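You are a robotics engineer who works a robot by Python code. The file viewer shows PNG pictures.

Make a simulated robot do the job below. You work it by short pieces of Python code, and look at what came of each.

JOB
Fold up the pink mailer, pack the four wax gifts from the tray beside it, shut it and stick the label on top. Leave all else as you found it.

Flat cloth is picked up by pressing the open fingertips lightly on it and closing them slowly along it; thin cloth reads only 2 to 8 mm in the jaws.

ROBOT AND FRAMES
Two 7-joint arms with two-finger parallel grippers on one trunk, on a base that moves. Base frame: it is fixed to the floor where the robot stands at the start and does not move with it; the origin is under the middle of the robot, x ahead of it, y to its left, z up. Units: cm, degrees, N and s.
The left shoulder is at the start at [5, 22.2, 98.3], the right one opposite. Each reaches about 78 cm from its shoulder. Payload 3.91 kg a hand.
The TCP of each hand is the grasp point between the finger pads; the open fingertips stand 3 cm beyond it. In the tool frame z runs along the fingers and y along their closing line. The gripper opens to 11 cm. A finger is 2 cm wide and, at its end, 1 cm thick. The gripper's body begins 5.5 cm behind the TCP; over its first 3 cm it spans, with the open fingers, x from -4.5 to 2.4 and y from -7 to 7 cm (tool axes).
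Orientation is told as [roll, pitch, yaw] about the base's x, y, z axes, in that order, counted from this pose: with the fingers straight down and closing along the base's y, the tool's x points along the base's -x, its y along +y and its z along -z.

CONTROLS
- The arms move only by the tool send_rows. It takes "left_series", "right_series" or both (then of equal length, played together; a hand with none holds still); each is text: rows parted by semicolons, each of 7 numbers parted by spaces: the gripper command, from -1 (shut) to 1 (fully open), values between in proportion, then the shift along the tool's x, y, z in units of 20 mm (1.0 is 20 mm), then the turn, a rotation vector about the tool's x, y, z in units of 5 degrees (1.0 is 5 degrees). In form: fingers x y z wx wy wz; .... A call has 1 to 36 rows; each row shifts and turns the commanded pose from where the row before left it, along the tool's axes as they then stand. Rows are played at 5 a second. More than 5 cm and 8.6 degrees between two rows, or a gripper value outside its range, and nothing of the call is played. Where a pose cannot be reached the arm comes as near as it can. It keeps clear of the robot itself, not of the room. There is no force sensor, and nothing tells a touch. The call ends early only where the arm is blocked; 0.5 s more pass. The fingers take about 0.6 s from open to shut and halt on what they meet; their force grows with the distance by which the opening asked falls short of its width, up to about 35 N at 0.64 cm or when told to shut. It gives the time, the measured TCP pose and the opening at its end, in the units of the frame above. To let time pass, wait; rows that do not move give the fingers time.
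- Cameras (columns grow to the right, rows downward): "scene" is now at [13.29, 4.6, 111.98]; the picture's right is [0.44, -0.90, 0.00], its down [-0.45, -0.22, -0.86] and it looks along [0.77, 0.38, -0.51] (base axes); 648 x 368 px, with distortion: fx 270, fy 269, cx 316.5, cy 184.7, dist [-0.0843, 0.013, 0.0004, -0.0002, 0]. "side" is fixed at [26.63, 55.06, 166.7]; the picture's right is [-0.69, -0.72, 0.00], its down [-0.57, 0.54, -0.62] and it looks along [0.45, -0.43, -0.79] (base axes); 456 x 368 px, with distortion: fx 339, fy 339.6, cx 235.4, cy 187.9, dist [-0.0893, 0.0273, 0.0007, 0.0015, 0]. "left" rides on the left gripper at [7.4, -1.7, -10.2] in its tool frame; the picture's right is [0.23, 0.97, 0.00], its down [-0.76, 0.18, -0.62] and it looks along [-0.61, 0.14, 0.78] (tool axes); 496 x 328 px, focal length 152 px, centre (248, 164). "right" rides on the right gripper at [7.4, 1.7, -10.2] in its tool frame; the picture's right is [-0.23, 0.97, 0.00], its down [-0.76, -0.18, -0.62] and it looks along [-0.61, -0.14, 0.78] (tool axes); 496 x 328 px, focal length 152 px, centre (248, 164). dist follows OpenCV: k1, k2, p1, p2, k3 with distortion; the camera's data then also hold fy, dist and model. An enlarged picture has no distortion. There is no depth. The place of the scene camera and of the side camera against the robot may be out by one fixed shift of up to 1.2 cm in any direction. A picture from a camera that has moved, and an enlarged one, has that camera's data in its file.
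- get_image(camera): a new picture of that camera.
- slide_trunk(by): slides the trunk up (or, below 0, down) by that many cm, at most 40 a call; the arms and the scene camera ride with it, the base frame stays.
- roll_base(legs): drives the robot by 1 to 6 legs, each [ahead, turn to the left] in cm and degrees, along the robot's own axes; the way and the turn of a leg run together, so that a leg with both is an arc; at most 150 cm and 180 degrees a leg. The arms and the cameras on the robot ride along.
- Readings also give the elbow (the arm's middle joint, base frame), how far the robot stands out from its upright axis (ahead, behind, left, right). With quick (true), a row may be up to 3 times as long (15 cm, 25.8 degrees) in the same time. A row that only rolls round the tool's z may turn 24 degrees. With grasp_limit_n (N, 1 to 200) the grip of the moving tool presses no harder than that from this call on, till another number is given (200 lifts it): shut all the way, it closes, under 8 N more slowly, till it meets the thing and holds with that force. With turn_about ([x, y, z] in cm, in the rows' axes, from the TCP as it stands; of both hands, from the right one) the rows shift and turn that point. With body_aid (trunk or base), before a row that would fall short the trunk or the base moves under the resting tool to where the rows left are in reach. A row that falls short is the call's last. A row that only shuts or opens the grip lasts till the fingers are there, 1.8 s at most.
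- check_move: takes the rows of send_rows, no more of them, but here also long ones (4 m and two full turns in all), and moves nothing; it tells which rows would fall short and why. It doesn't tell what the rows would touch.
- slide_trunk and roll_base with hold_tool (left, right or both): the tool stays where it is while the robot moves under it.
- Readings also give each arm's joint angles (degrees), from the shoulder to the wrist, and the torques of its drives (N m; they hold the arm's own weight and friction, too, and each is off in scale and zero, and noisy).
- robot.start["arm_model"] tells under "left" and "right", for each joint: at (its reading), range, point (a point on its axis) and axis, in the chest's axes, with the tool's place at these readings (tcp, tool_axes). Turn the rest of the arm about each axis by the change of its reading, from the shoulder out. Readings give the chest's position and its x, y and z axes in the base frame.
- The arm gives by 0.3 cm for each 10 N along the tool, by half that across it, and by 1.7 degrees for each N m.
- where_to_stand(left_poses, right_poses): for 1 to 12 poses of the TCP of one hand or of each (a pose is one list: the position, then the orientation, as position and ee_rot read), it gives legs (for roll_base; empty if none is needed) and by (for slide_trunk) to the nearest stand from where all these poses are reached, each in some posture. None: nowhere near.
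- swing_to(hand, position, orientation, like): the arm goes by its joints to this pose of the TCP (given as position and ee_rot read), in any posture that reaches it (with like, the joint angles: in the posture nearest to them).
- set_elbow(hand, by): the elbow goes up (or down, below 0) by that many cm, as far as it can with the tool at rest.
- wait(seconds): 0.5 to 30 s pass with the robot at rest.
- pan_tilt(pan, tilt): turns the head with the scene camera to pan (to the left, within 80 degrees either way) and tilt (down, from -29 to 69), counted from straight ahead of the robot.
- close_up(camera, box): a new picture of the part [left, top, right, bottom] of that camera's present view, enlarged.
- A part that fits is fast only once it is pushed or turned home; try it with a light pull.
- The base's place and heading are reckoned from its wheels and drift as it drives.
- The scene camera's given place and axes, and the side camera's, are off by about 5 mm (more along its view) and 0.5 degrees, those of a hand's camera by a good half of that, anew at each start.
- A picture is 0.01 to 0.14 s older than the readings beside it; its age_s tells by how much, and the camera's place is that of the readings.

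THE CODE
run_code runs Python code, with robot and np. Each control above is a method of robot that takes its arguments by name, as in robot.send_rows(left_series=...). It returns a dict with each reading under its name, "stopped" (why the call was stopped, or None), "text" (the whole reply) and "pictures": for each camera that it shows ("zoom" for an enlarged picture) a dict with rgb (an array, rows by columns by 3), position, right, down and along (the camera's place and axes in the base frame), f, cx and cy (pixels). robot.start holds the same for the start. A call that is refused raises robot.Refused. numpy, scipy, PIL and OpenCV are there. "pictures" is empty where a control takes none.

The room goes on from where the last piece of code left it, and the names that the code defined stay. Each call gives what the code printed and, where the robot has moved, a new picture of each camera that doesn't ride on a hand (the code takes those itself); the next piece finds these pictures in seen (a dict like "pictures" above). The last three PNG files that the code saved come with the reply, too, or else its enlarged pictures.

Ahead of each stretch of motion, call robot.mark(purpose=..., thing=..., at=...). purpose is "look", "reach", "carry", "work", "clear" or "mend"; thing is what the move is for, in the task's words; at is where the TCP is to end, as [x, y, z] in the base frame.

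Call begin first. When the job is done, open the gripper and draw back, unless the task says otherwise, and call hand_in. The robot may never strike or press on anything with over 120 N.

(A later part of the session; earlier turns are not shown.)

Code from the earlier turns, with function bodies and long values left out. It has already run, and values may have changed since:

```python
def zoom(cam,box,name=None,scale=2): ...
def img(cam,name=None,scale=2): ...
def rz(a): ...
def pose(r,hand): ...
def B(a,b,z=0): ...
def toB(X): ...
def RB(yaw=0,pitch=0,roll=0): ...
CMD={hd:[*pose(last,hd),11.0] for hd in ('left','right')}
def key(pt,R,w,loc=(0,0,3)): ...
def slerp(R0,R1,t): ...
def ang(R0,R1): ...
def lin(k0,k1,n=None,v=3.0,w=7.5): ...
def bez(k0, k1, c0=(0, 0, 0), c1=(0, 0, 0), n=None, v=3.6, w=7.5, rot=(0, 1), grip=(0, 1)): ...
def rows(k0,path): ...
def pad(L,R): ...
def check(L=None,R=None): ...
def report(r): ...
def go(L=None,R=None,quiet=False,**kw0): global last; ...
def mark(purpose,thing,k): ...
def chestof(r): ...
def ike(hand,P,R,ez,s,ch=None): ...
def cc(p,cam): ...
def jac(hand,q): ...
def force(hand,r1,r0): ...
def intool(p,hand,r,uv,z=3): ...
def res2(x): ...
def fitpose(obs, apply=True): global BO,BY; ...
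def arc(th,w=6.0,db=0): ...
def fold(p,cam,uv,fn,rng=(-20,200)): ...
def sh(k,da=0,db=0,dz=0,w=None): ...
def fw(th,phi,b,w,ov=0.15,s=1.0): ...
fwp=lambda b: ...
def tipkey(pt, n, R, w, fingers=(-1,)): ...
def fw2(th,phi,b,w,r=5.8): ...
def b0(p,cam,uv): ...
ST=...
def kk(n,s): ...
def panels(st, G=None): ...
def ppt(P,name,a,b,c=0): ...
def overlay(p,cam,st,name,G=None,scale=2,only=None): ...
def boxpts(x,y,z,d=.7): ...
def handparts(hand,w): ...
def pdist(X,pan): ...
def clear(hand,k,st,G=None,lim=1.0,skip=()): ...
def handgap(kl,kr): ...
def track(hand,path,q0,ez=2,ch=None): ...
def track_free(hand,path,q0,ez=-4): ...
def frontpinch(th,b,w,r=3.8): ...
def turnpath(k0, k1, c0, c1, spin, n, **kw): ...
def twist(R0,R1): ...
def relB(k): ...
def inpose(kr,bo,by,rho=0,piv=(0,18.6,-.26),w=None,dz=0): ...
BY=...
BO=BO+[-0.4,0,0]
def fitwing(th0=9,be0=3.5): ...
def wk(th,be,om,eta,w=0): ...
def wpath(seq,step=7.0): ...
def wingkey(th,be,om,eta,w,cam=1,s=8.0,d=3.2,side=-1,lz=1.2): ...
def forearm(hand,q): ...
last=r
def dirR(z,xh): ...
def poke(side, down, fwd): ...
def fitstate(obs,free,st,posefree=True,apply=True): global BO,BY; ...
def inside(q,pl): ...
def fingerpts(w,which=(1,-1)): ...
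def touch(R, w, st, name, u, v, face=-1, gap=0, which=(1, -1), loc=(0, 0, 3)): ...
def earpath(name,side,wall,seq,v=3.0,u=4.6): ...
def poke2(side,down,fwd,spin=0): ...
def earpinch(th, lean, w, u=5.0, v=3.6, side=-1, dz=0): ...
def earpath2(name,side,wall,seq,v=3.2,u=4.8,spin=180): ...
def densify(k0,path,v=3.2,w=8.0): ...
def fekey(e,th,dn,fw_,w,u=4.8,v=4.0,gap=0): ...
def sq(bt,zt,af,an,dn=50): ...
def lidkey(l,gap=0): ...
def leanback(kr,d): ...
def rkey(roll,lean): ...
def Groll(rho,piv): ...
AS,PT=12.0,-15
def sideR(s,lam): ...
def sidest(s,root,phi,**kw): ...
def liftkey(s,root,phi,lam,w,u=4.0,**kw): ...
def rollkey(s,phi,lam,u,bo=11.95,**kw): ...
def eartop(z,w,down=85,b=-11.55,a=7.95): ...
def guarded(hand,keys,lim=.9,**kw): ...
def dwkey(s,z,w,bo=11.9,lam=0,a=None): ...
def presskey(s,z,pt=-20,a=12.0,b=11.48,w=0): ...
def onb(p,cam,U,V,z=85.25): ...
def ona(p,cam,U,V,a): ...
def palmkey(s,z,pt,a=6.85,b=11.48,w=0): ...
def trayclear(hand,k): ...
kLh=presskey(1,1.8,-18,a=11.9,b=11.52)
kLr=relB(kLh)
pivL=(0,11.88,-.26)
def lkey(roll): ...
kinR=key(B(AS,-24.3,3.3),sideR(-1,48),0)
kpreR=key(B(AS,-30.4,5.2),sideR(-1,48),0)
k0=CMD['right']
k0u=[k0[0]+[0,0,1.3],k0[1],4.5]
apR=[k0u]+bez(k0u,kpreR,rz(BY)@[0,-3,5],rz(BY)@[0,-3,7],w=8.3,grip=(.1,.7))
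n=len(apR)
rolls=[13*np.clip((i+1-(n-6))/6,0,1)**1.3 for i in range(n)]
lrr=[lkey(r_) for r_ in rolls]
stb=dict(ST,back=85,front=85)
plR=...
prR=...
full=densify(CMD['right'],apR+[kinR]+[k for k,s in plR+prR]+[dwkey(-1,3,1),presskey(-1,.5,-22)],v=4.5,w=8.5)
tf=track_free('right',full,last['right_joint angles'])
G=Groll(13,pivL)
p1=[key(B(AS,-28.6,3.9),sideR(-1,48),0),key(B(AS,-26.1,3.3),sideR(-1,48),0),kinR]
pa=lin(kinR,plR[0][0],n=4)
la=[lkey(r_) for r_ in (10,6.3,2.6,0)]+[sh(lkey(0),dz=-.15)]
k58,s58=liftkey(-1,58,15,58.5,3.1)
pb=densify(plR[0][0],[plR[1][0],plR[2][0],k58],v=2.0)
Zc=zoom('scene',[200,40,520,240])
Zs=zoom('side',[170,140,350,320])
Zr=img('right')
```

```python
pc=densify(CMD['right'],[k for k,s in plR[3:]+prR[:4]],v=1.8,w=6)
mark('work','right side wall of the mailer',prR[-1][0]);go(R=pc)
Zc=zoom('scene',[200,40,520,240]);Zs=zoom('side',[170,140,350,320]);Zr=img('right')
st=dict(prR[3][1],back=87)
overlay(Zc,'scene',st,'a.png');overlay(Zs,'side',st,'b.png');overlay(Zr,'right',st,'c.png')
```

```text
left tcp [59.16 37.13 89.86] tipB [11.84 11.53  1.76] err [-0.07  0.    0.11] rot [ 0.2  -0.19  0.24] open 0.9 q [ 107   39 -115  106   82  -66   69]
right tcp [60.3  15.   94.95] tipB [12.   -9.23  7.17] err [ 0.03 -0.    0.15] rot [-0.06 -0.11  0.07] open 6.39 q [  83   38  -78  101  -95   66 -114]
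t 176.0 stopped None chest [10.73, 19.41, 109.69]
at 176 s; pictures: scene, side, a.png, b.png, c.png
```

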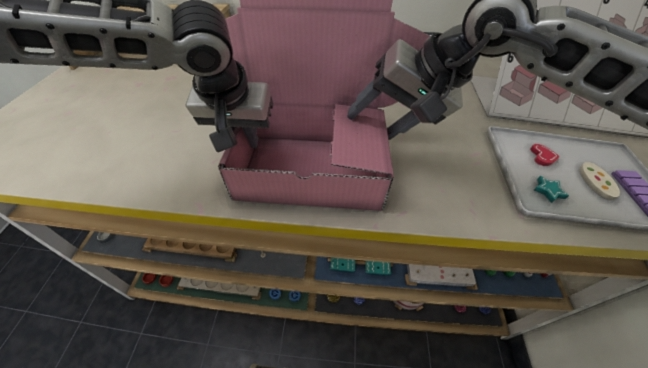

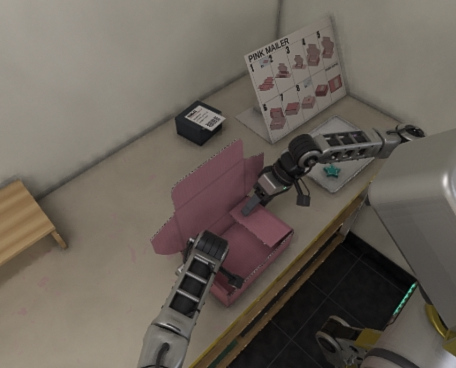

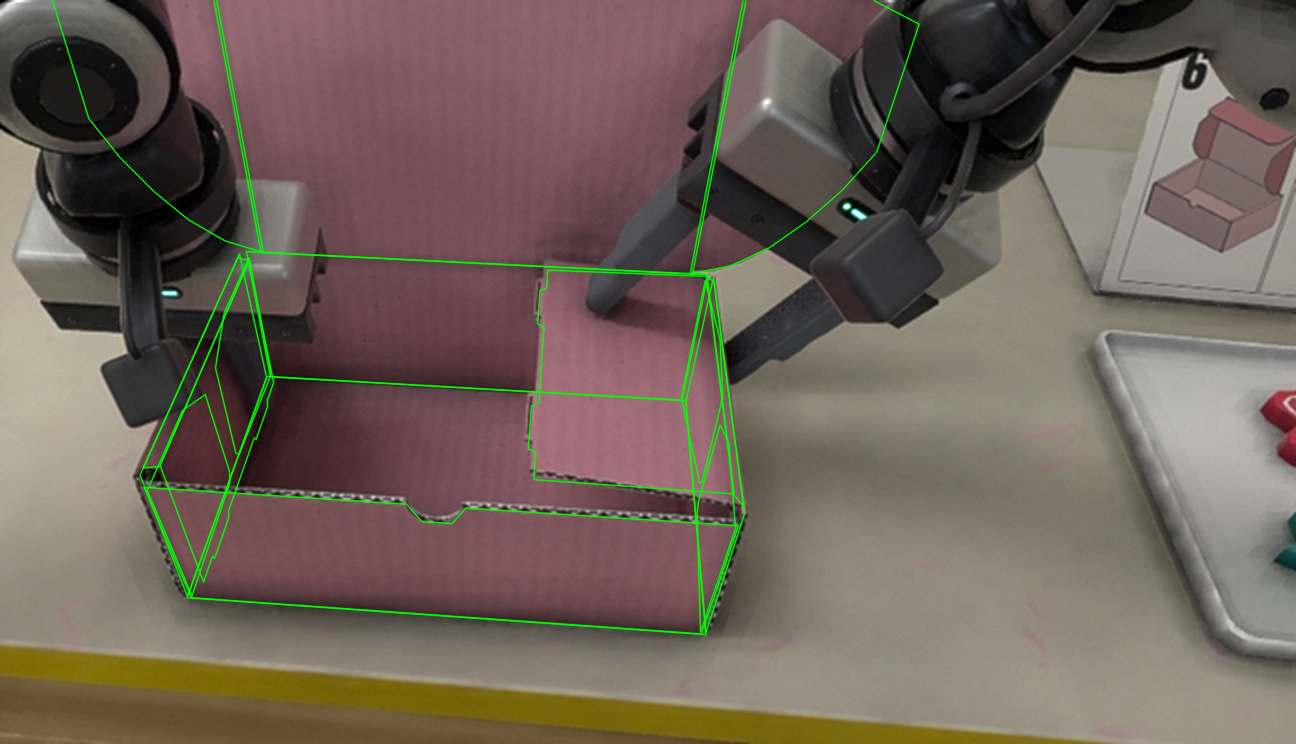

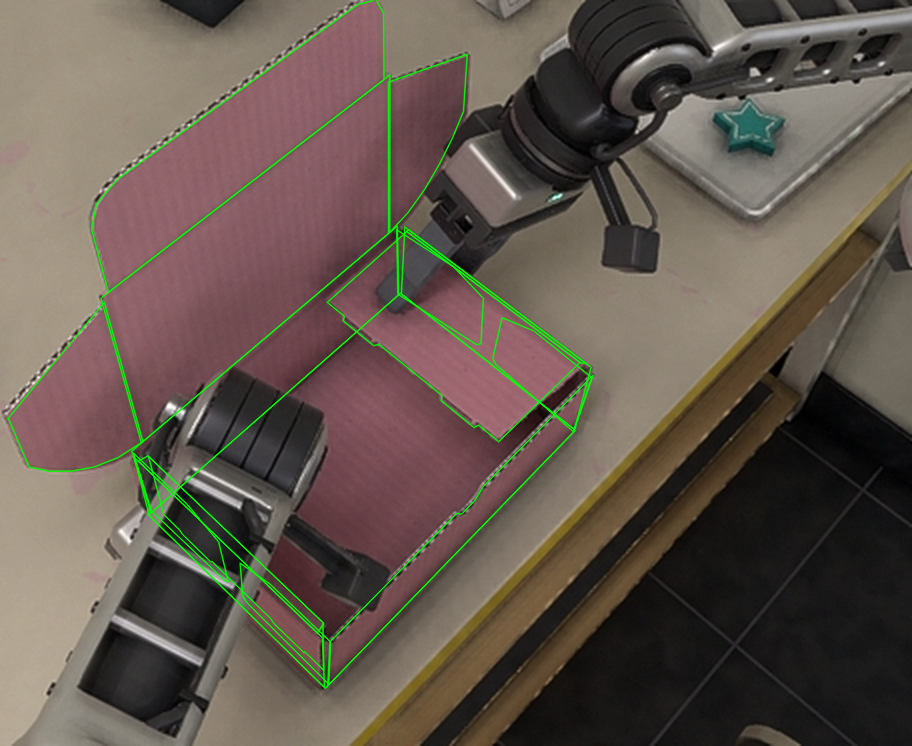

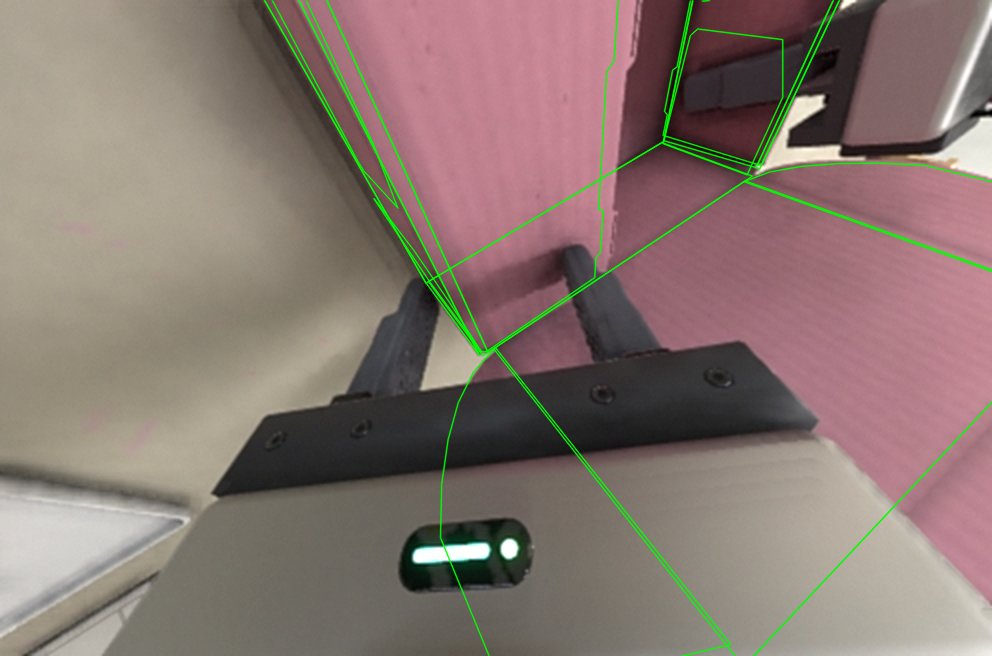

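```python
def runs(hand,groups,lim=.8,**kw):
    for g_ in groups:
        r=go(**{'L' if hand=='left' else 'R':g_},quiet=True,**kw);k=g_[-1];P,R=pose(r,hand);e=rz(-BY)@(P-k[0])
        print(toB(P+R@[0,0,3]).round(2),'err',e.round(2),'open',r[hand+'_opening'],round(k[2],2))
        if np.linalg.norm(e)>lim: print('resistance');return False
    return True
k119=rollkey(-1,120,9,5.3,bo=11.92)[0]
g1=lin(CMD['right'],prR[4][0],n=2)+[k119]
g2=[rollkey(-1,131,4,5.3,bo=11.92)[0],rollkey(-1,143,1,5.3,bo=11.92)[0]]
g3=[dwkey(-1,3.4,3.1,11.92),dwkey(-1,3.05,2.1,11.92),dwkey(-1,3.0,1.3,11.95)]
mark('work','right inner wall, pressed out against the ears',g3[-1]);ok=runs('right',[g1,g2,g3])
Zc=zoom('scene',[330,120,420,215],'a.png');Zs=zoom('side',[245,190,305,260],'b.png');Zl=img('left','c.png')
```

```text
[11.98 -9.37  5.65] err [ 0.02 -0.08  0.27] open 5.39 5.43
[12.06 -9.86  4.37] err [0.1  0.04 0.34] open 4.04 4.05
[ 12.02 -10.9    3.71] err [-0.    0.33  0.7 ] open 2.0 1.3
at 179 s; pictures: scene, side, a.png, b.png, c.png
```

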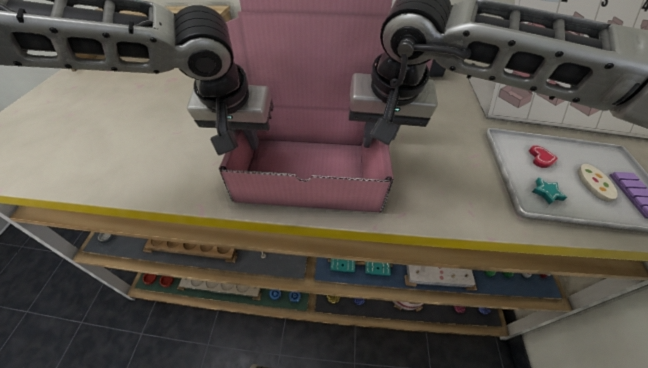

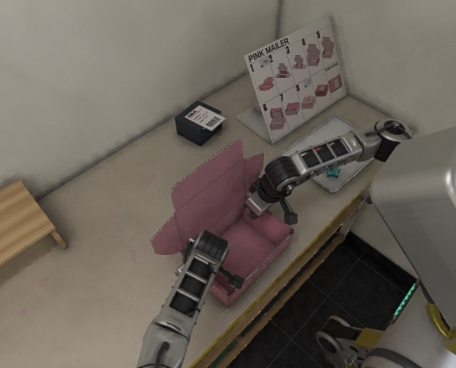

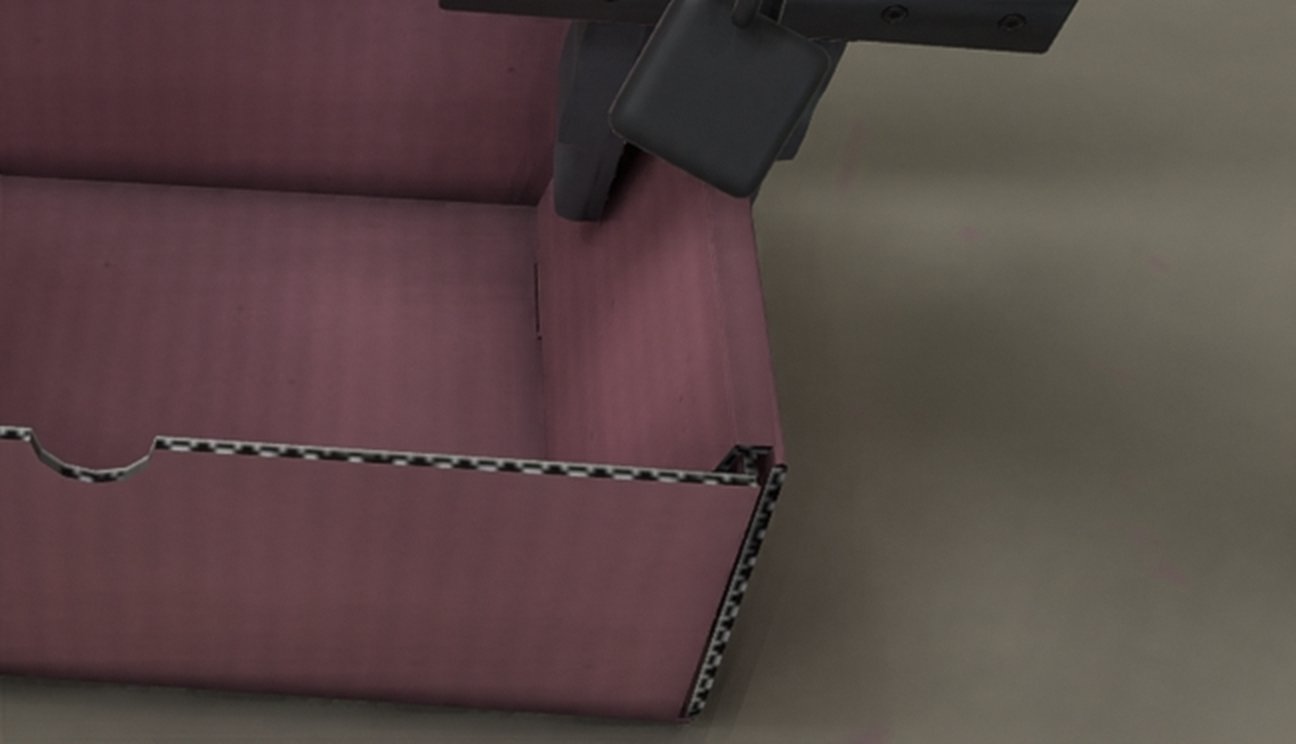

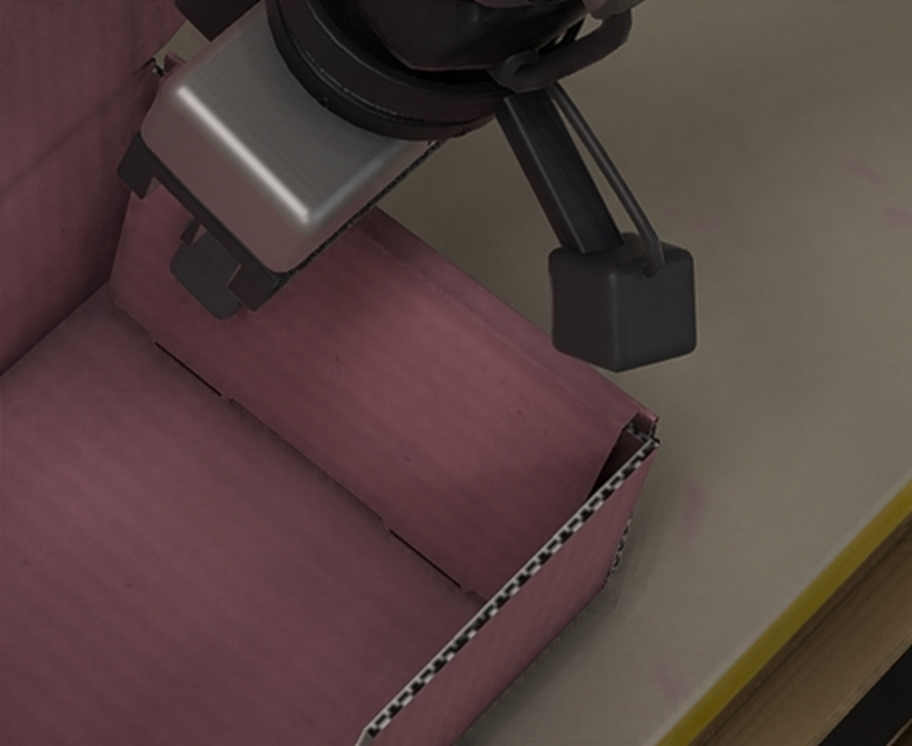

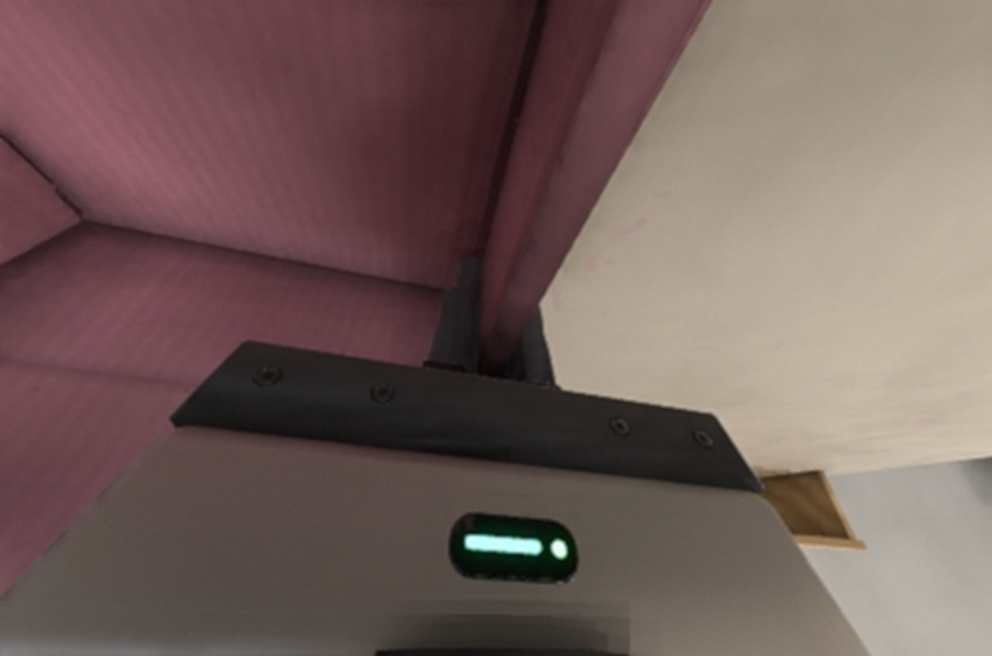

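```python
kc=dwkey(-1,4.1,.95,11.95);kc[2]=0
ok=runs('right',[[dwkey(-1,3.85,1.5,11.95),dwkey(-1,4.1,1.1,11.95)]])
if last['right_opening']<1.4: runs('right',[[kc,kc]],grasp_limit_n=8)
Zc=zoom('scene',[330,120,420,215],'a.png');Zs=zoom('side',[245,190,305,260],'b.png');Zr=zoom('right',[190,20,290,140],'c.png')
```

```text
[ 11.85 -11.26   4.07] err [-0.15  0.1  -0.03] open 1.69 1.1
at 179 s; pictures: scene, side, a.png, b.png, c.png
```

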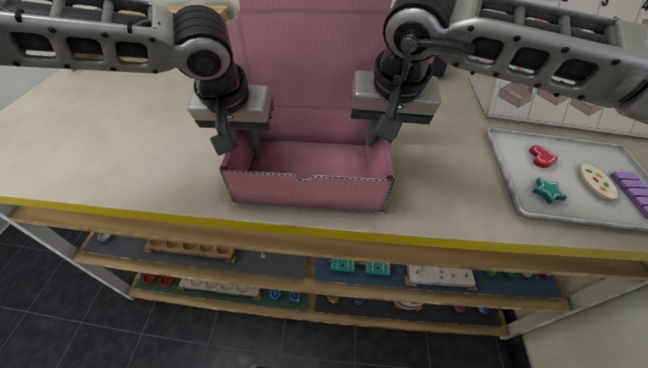

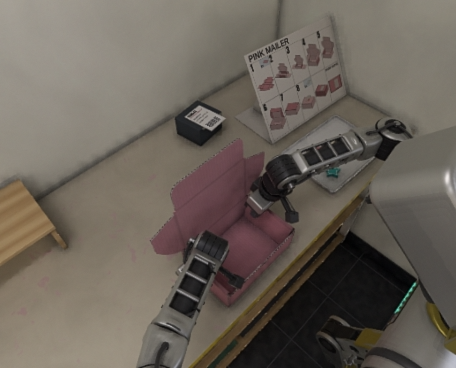

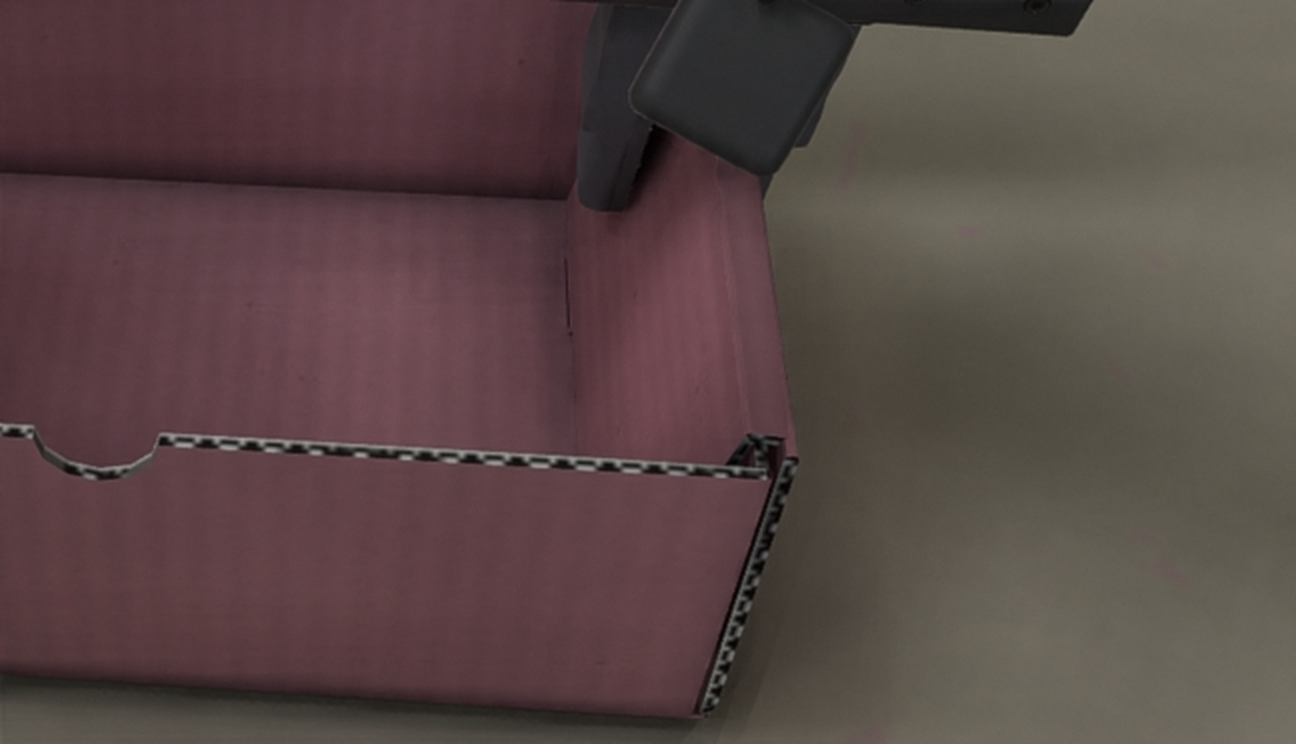

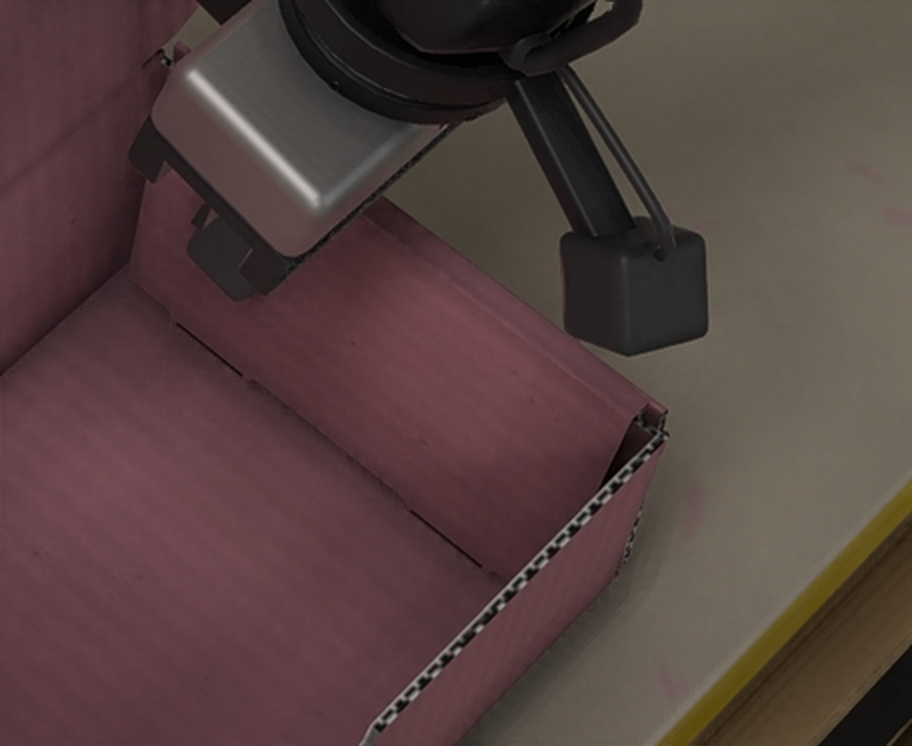

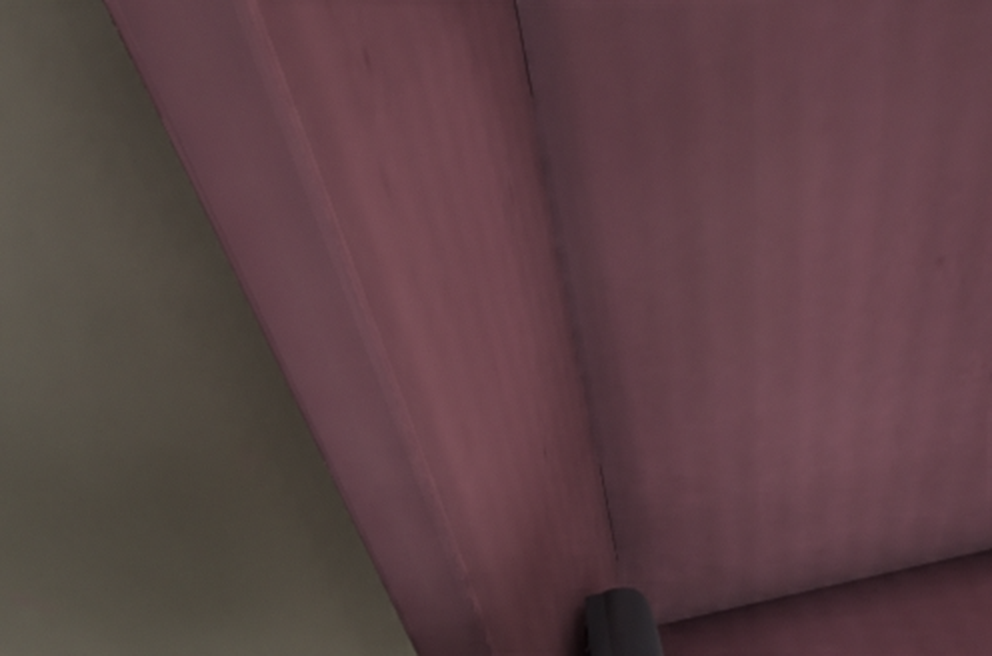

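```python
def padkey(s,bi,bo,z,pt=-15): return key(B(12,s*(bi+bo)/2,z),RB(0,pt,0),bo-bi)
mark('mend','right inner wall, its tabs wedged on the floor',padkey(-1,11,12.3,1.6))
runs('right',[[padkey(-1,9.8,12.4,3.4),padkey(-1,9.45,12.4,2.2,-16.5),padkey(-1,9.5,12.5,1.4,-18),padkey(-1,10.2,12.6,1.55,-18),padkey(-1,10.8,12.7,1.7,-18),padkey(-1,11.3,12.7,1.75,-18)]])
report(last)
Zc=zoom('scene',[330,120,420,215],'a.png');Zs=zoom('side',[245,190,305,260],'b.png');Zr=zoom('right',[190,20,290,140],'c.png')
```

```text
[ 11.92 -11.91   1.75] err [-0.08  0.09 -0.  ] open 1.48 1.4
left tcp [59.08 36.87 89.81] tipB [11.75 11.25  1.71] err [-0.16 -0.26  0.06] rot [-0.28 -0.21 -0.01] open 0.9 q [ 107   39 -116  106   81  -65   69]
right tcp [60.12 13.72 89.85] tipB [ 11.92 -11.91   1.75] err [-0.08  0.09 -0.  ] rot [ 0.   -0.    0.18] open 1.48 q [  88   27  -92   99 -109   82 -107]
t 181.2 stopped None chest [10.76, 19.48, 110.07]
at 181 s; pictures: scene, side, a.png, b.png, c.png
```

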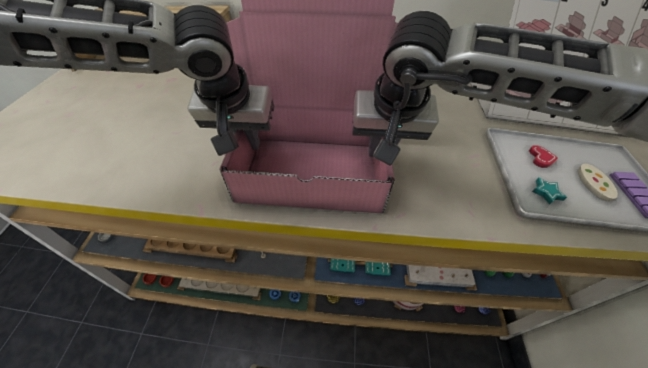

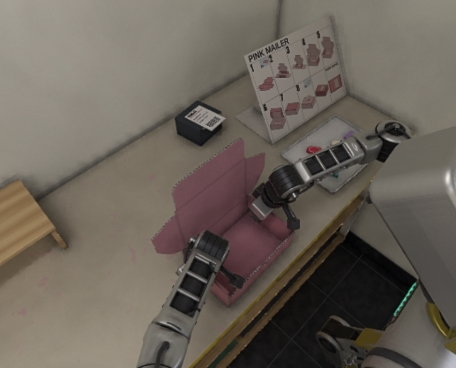

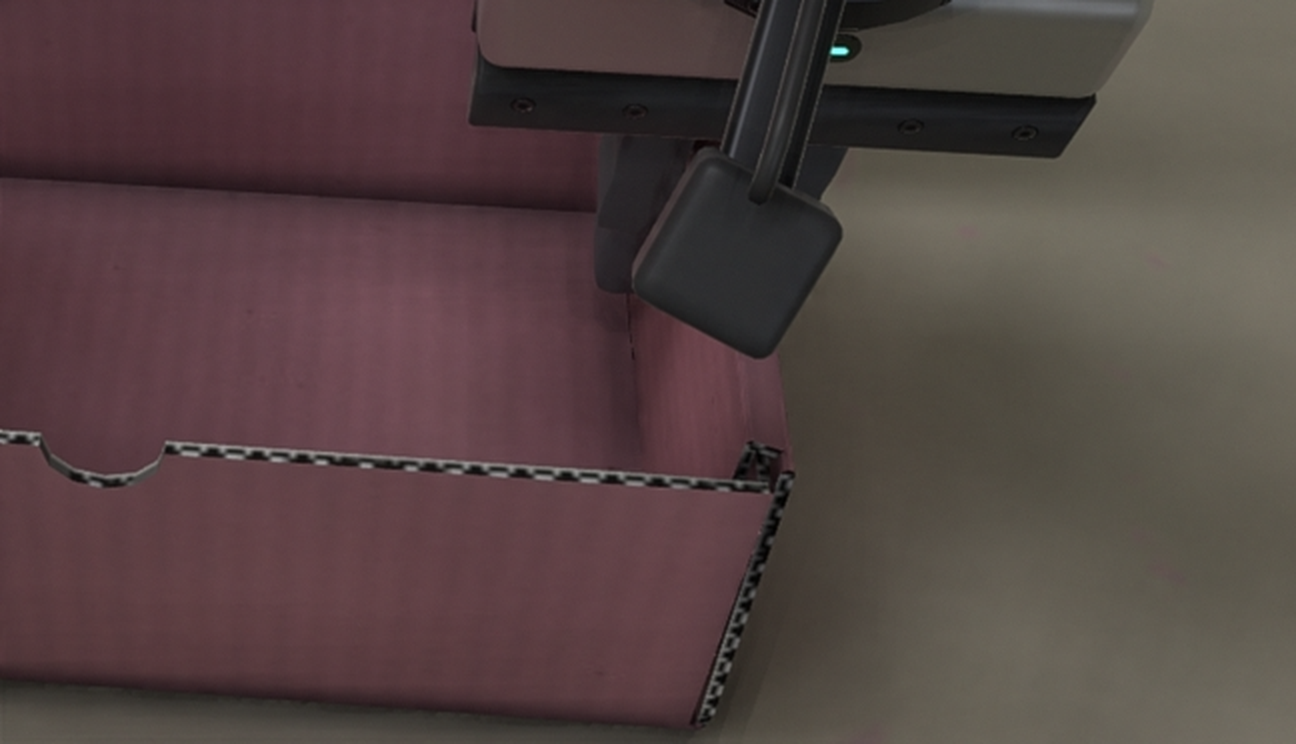

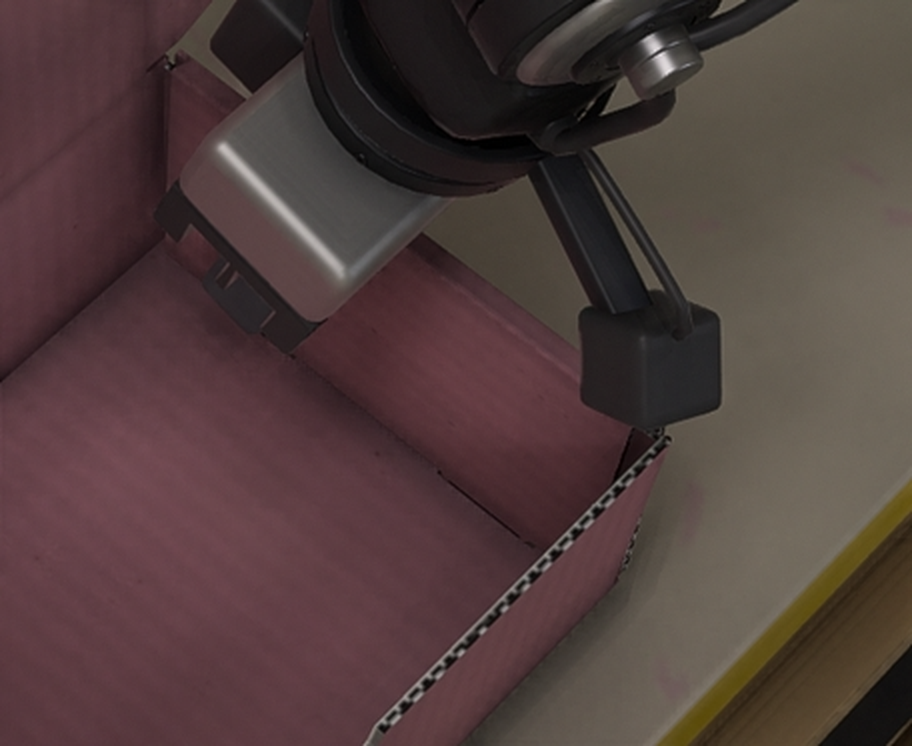

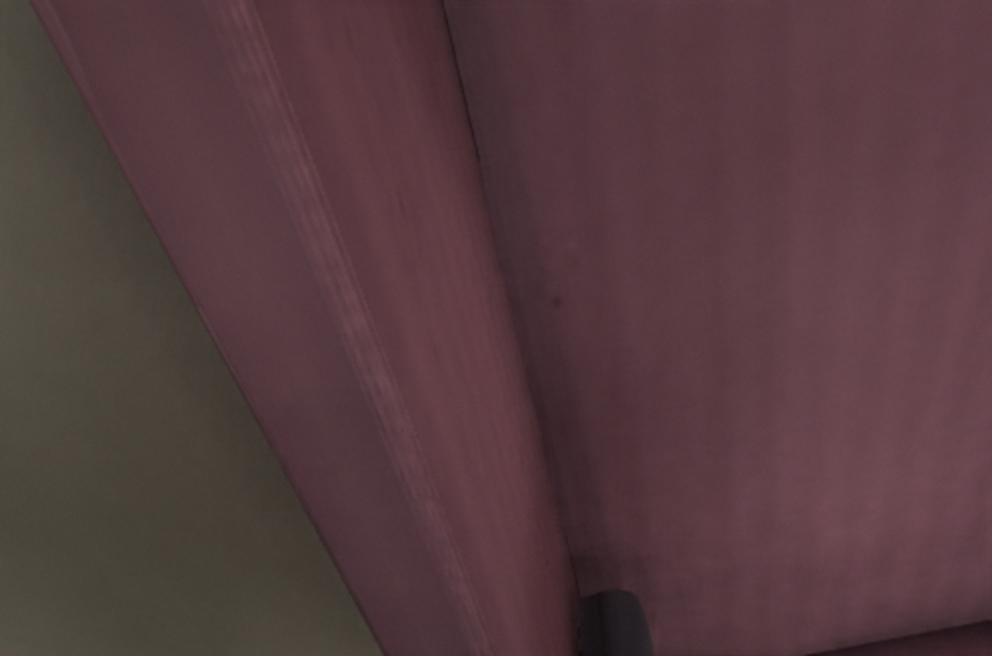

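```python
mark('work','right inner wall, pressed out against the ears',presskey(-1,1.7,-18,b=11.52))
k1=presskey(-1,1.75,-18,b=11.7);k2=presskey(-1,1.7,-18,b=11.5)
runs('right',[[k1,k2]],grasp_limit_n=200);report(last)
Zc=zoom('scene',[355,145,400,190],'a.png');Zs=zoom('side',[258,215,298,248],'b.png');Zr=zoom('right',[210,0,270,60],'c.png')
```

```text
[ 11.92 -11.49   1.65] err [-0.08  0.01 -0.05] open 0.84 0.0
left tcp [59.08 36.94 89.94] tipB [11.75 11.33  1.84] err [-0.16 -0.19  0.19] rot [-0.09 -0.2  -0.15] open 0.9 q [ 107   39 -116  106   81  -65   69]
right tcp [60.1  14.14 89.75] tipB [ 11.92 -11.49   1.65] err [-0.08  0.01 -0.05] rot [-0.    0.   -0.02] open 0.84 q [  88   26  -92   98 -109   82 -106]
t 182.0 stopped None chest [10.78, 19.48, 110.08]
at 182 s; pictures: scene, side, a.png, b.png, c.png
```

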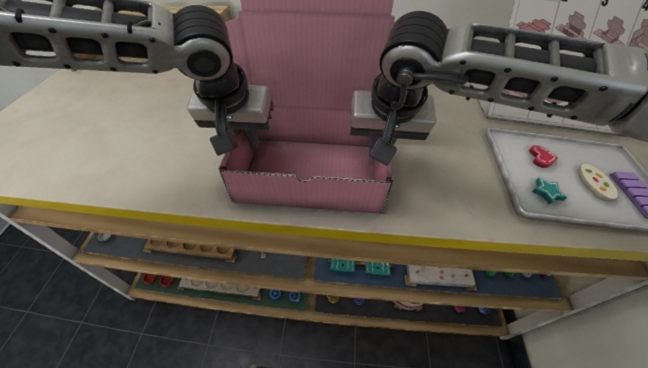

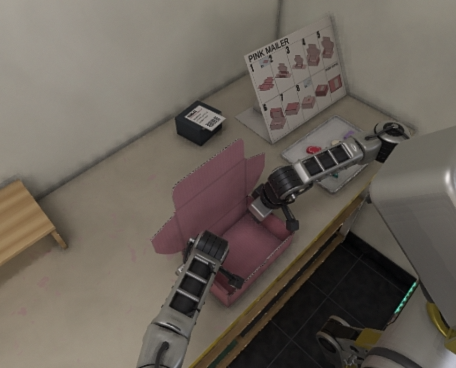

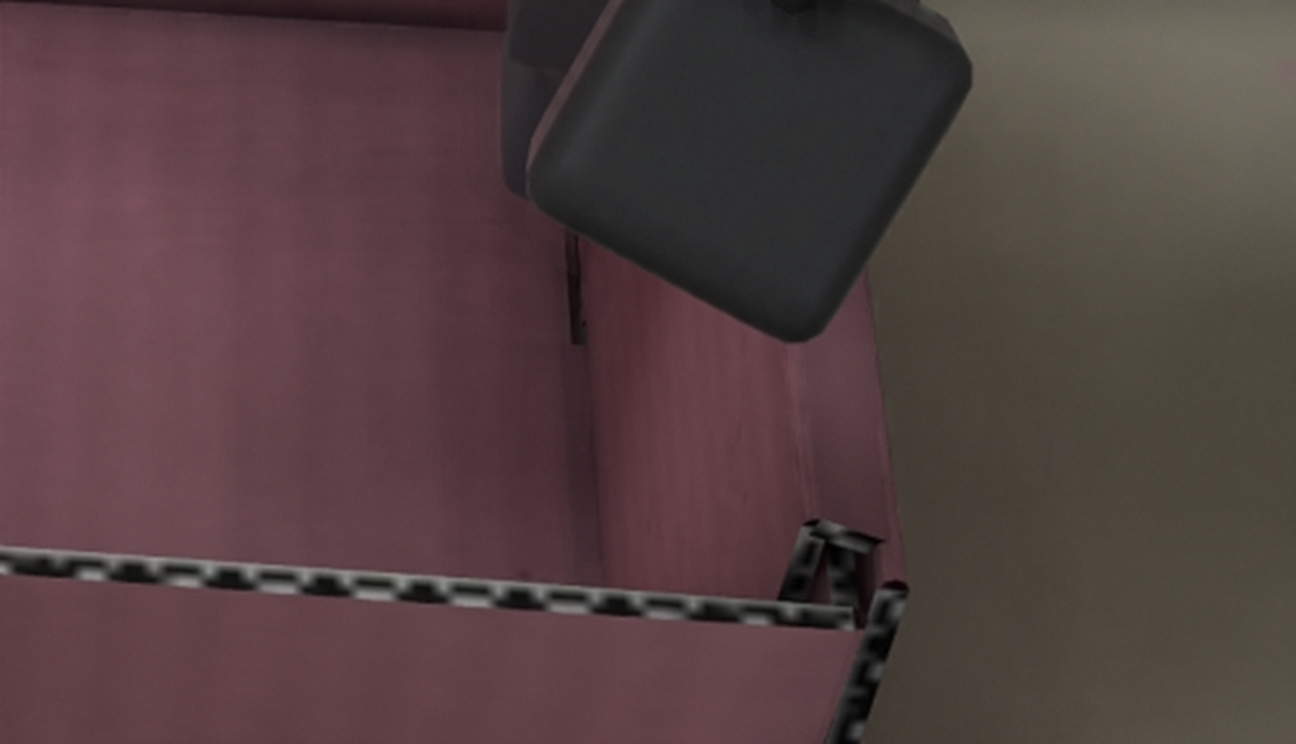

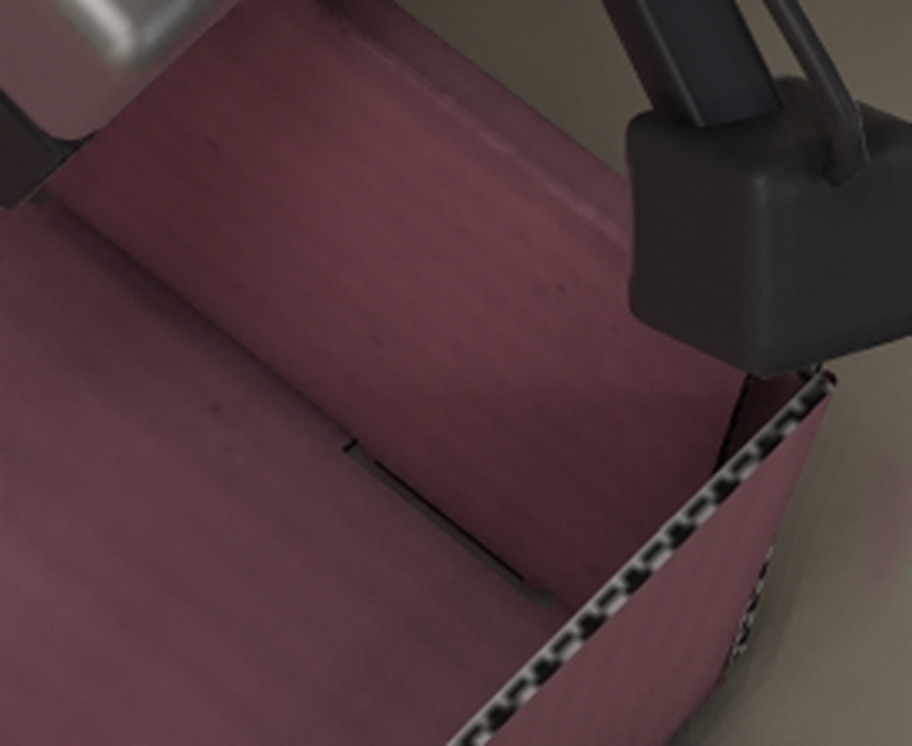

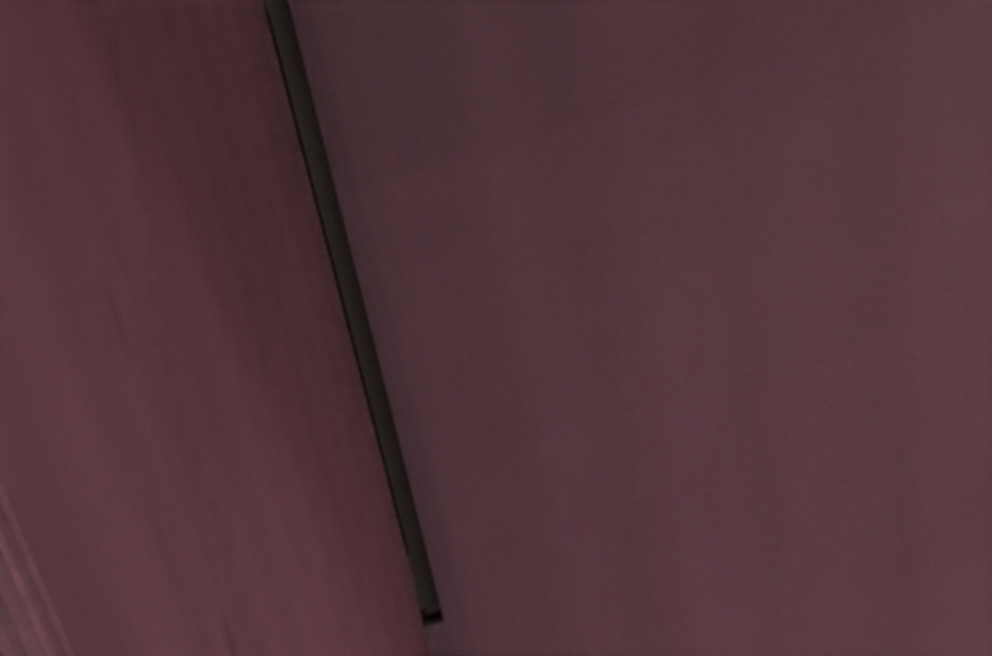

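```python
mark('work','right inner wall, its top pressed down',palmkey(-1,7.55,-23,b=11.5))
runs('right',[[presskey(-1,1.65,-18,b=11.5),palmkey(-1,8.1,-21,a=6.9,b=11.5),palmkey(-1,7.2,-23,b=11.5),palmkey(-1,6.4,-23,b=11.5),palmkey(-1,5.75,-23,b=11.5)]],lim=2.3,grasp_limit_n=8)
Pm,Rm=pose(last,'right');print('palm',toB(Pm+Rm@[2.4,0,-5.5]))
Zc=zoom('scene',[355,145,400,190],'a.png');Zs=zoom('side',[258,215,298,248],'b.png');Zr=zoom('right',[210,0,280,90],'c.png')
```

```text
[ 12.4  -11.45   0.78] err [0.03 0.04 1.93] open 0.97 0.0
palm [  6.89 -11.46   7.69]
at 184 s; pictures: scene, side, a.png, b.png, c.png
```

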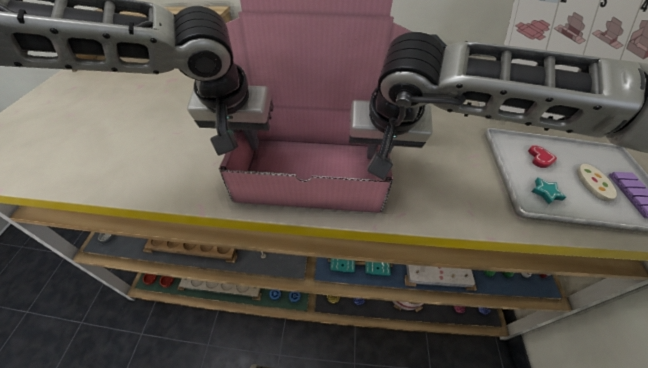

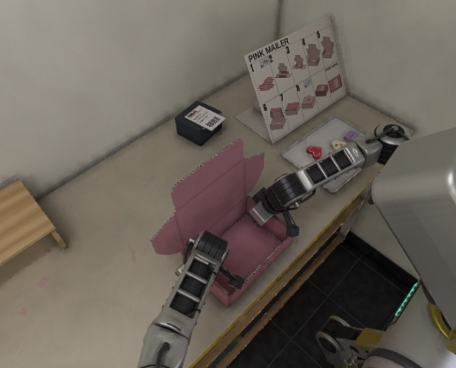

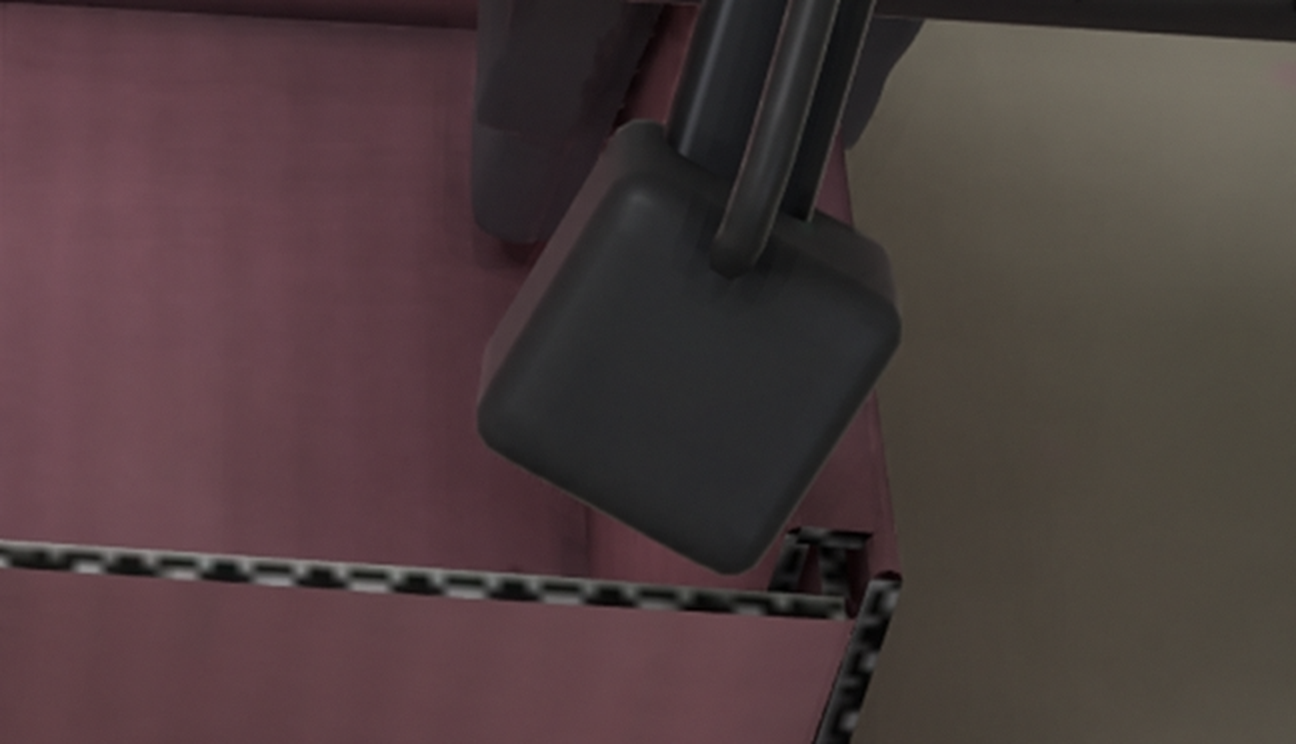

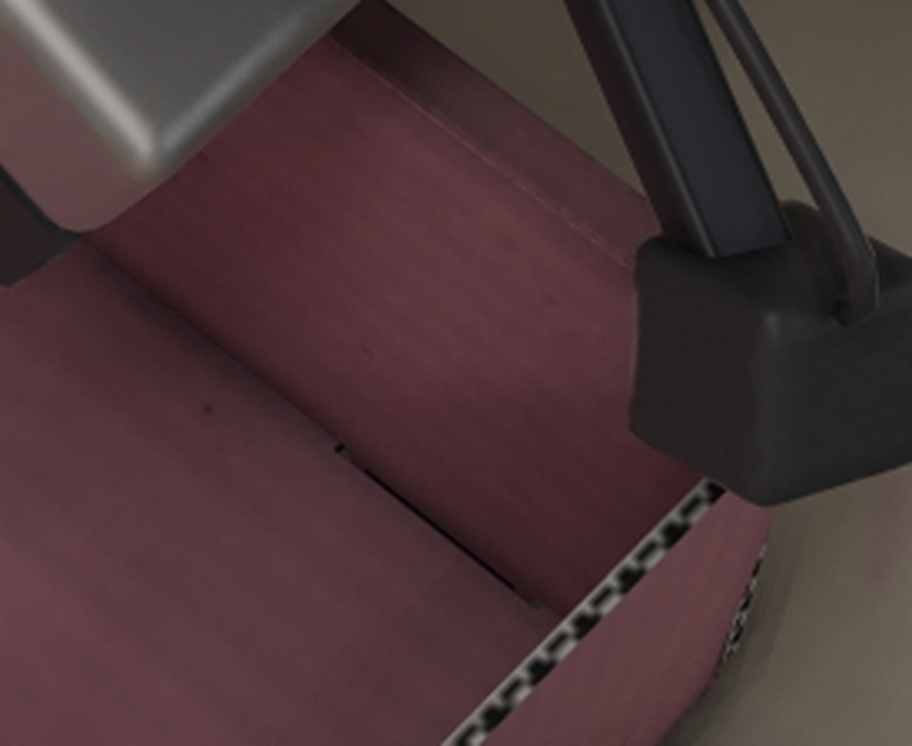

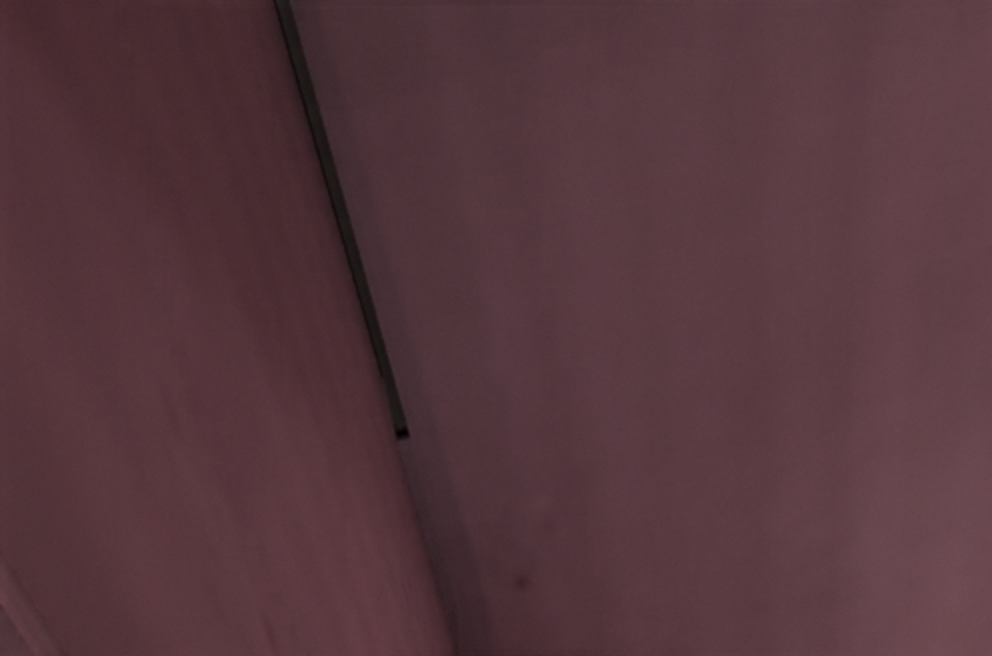

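```python
mark('work','right inner wall, checked for holding',presskey(-1,2.2,-18))
go(R=[palmkey(-1,7.3,-22.5,b=11.5),palmkey(-1,7.8,-21.5,w=2.2,b=11.3),presskey(-1,2.6,-18,b=11.1,w=2.8)])
Zc=zoom('scene',[350,135,410,195],'a.png');Zs=zoom('side',[250,205,298,248],'b.png');Zg=zoom('scene',[480,115,648,235],'c.png')
```

```text
left tcp [59.1  37.2  89.79] tipB [11.78 11.59  1.69] err [-0.13  0.07  0.04] rot [-0.09 -0.2   0.05] open 0.9 q [ 107   39 -116  106   81  -65   69]
right tcp [60.16 14.51 90.65] tipB [ 11.99 -11.13   2.55] err [-0.01 -0.02 -0.05] rot [-0.19 -0.01 -0.08] open 2.78 q [  89   26  -92   98 -108   83 -107]
t 185.5 stopped None chest [10.7, 19.43, 110.03]
at 185 s; pictures: scene, side, a.png, b.png, c.png
```

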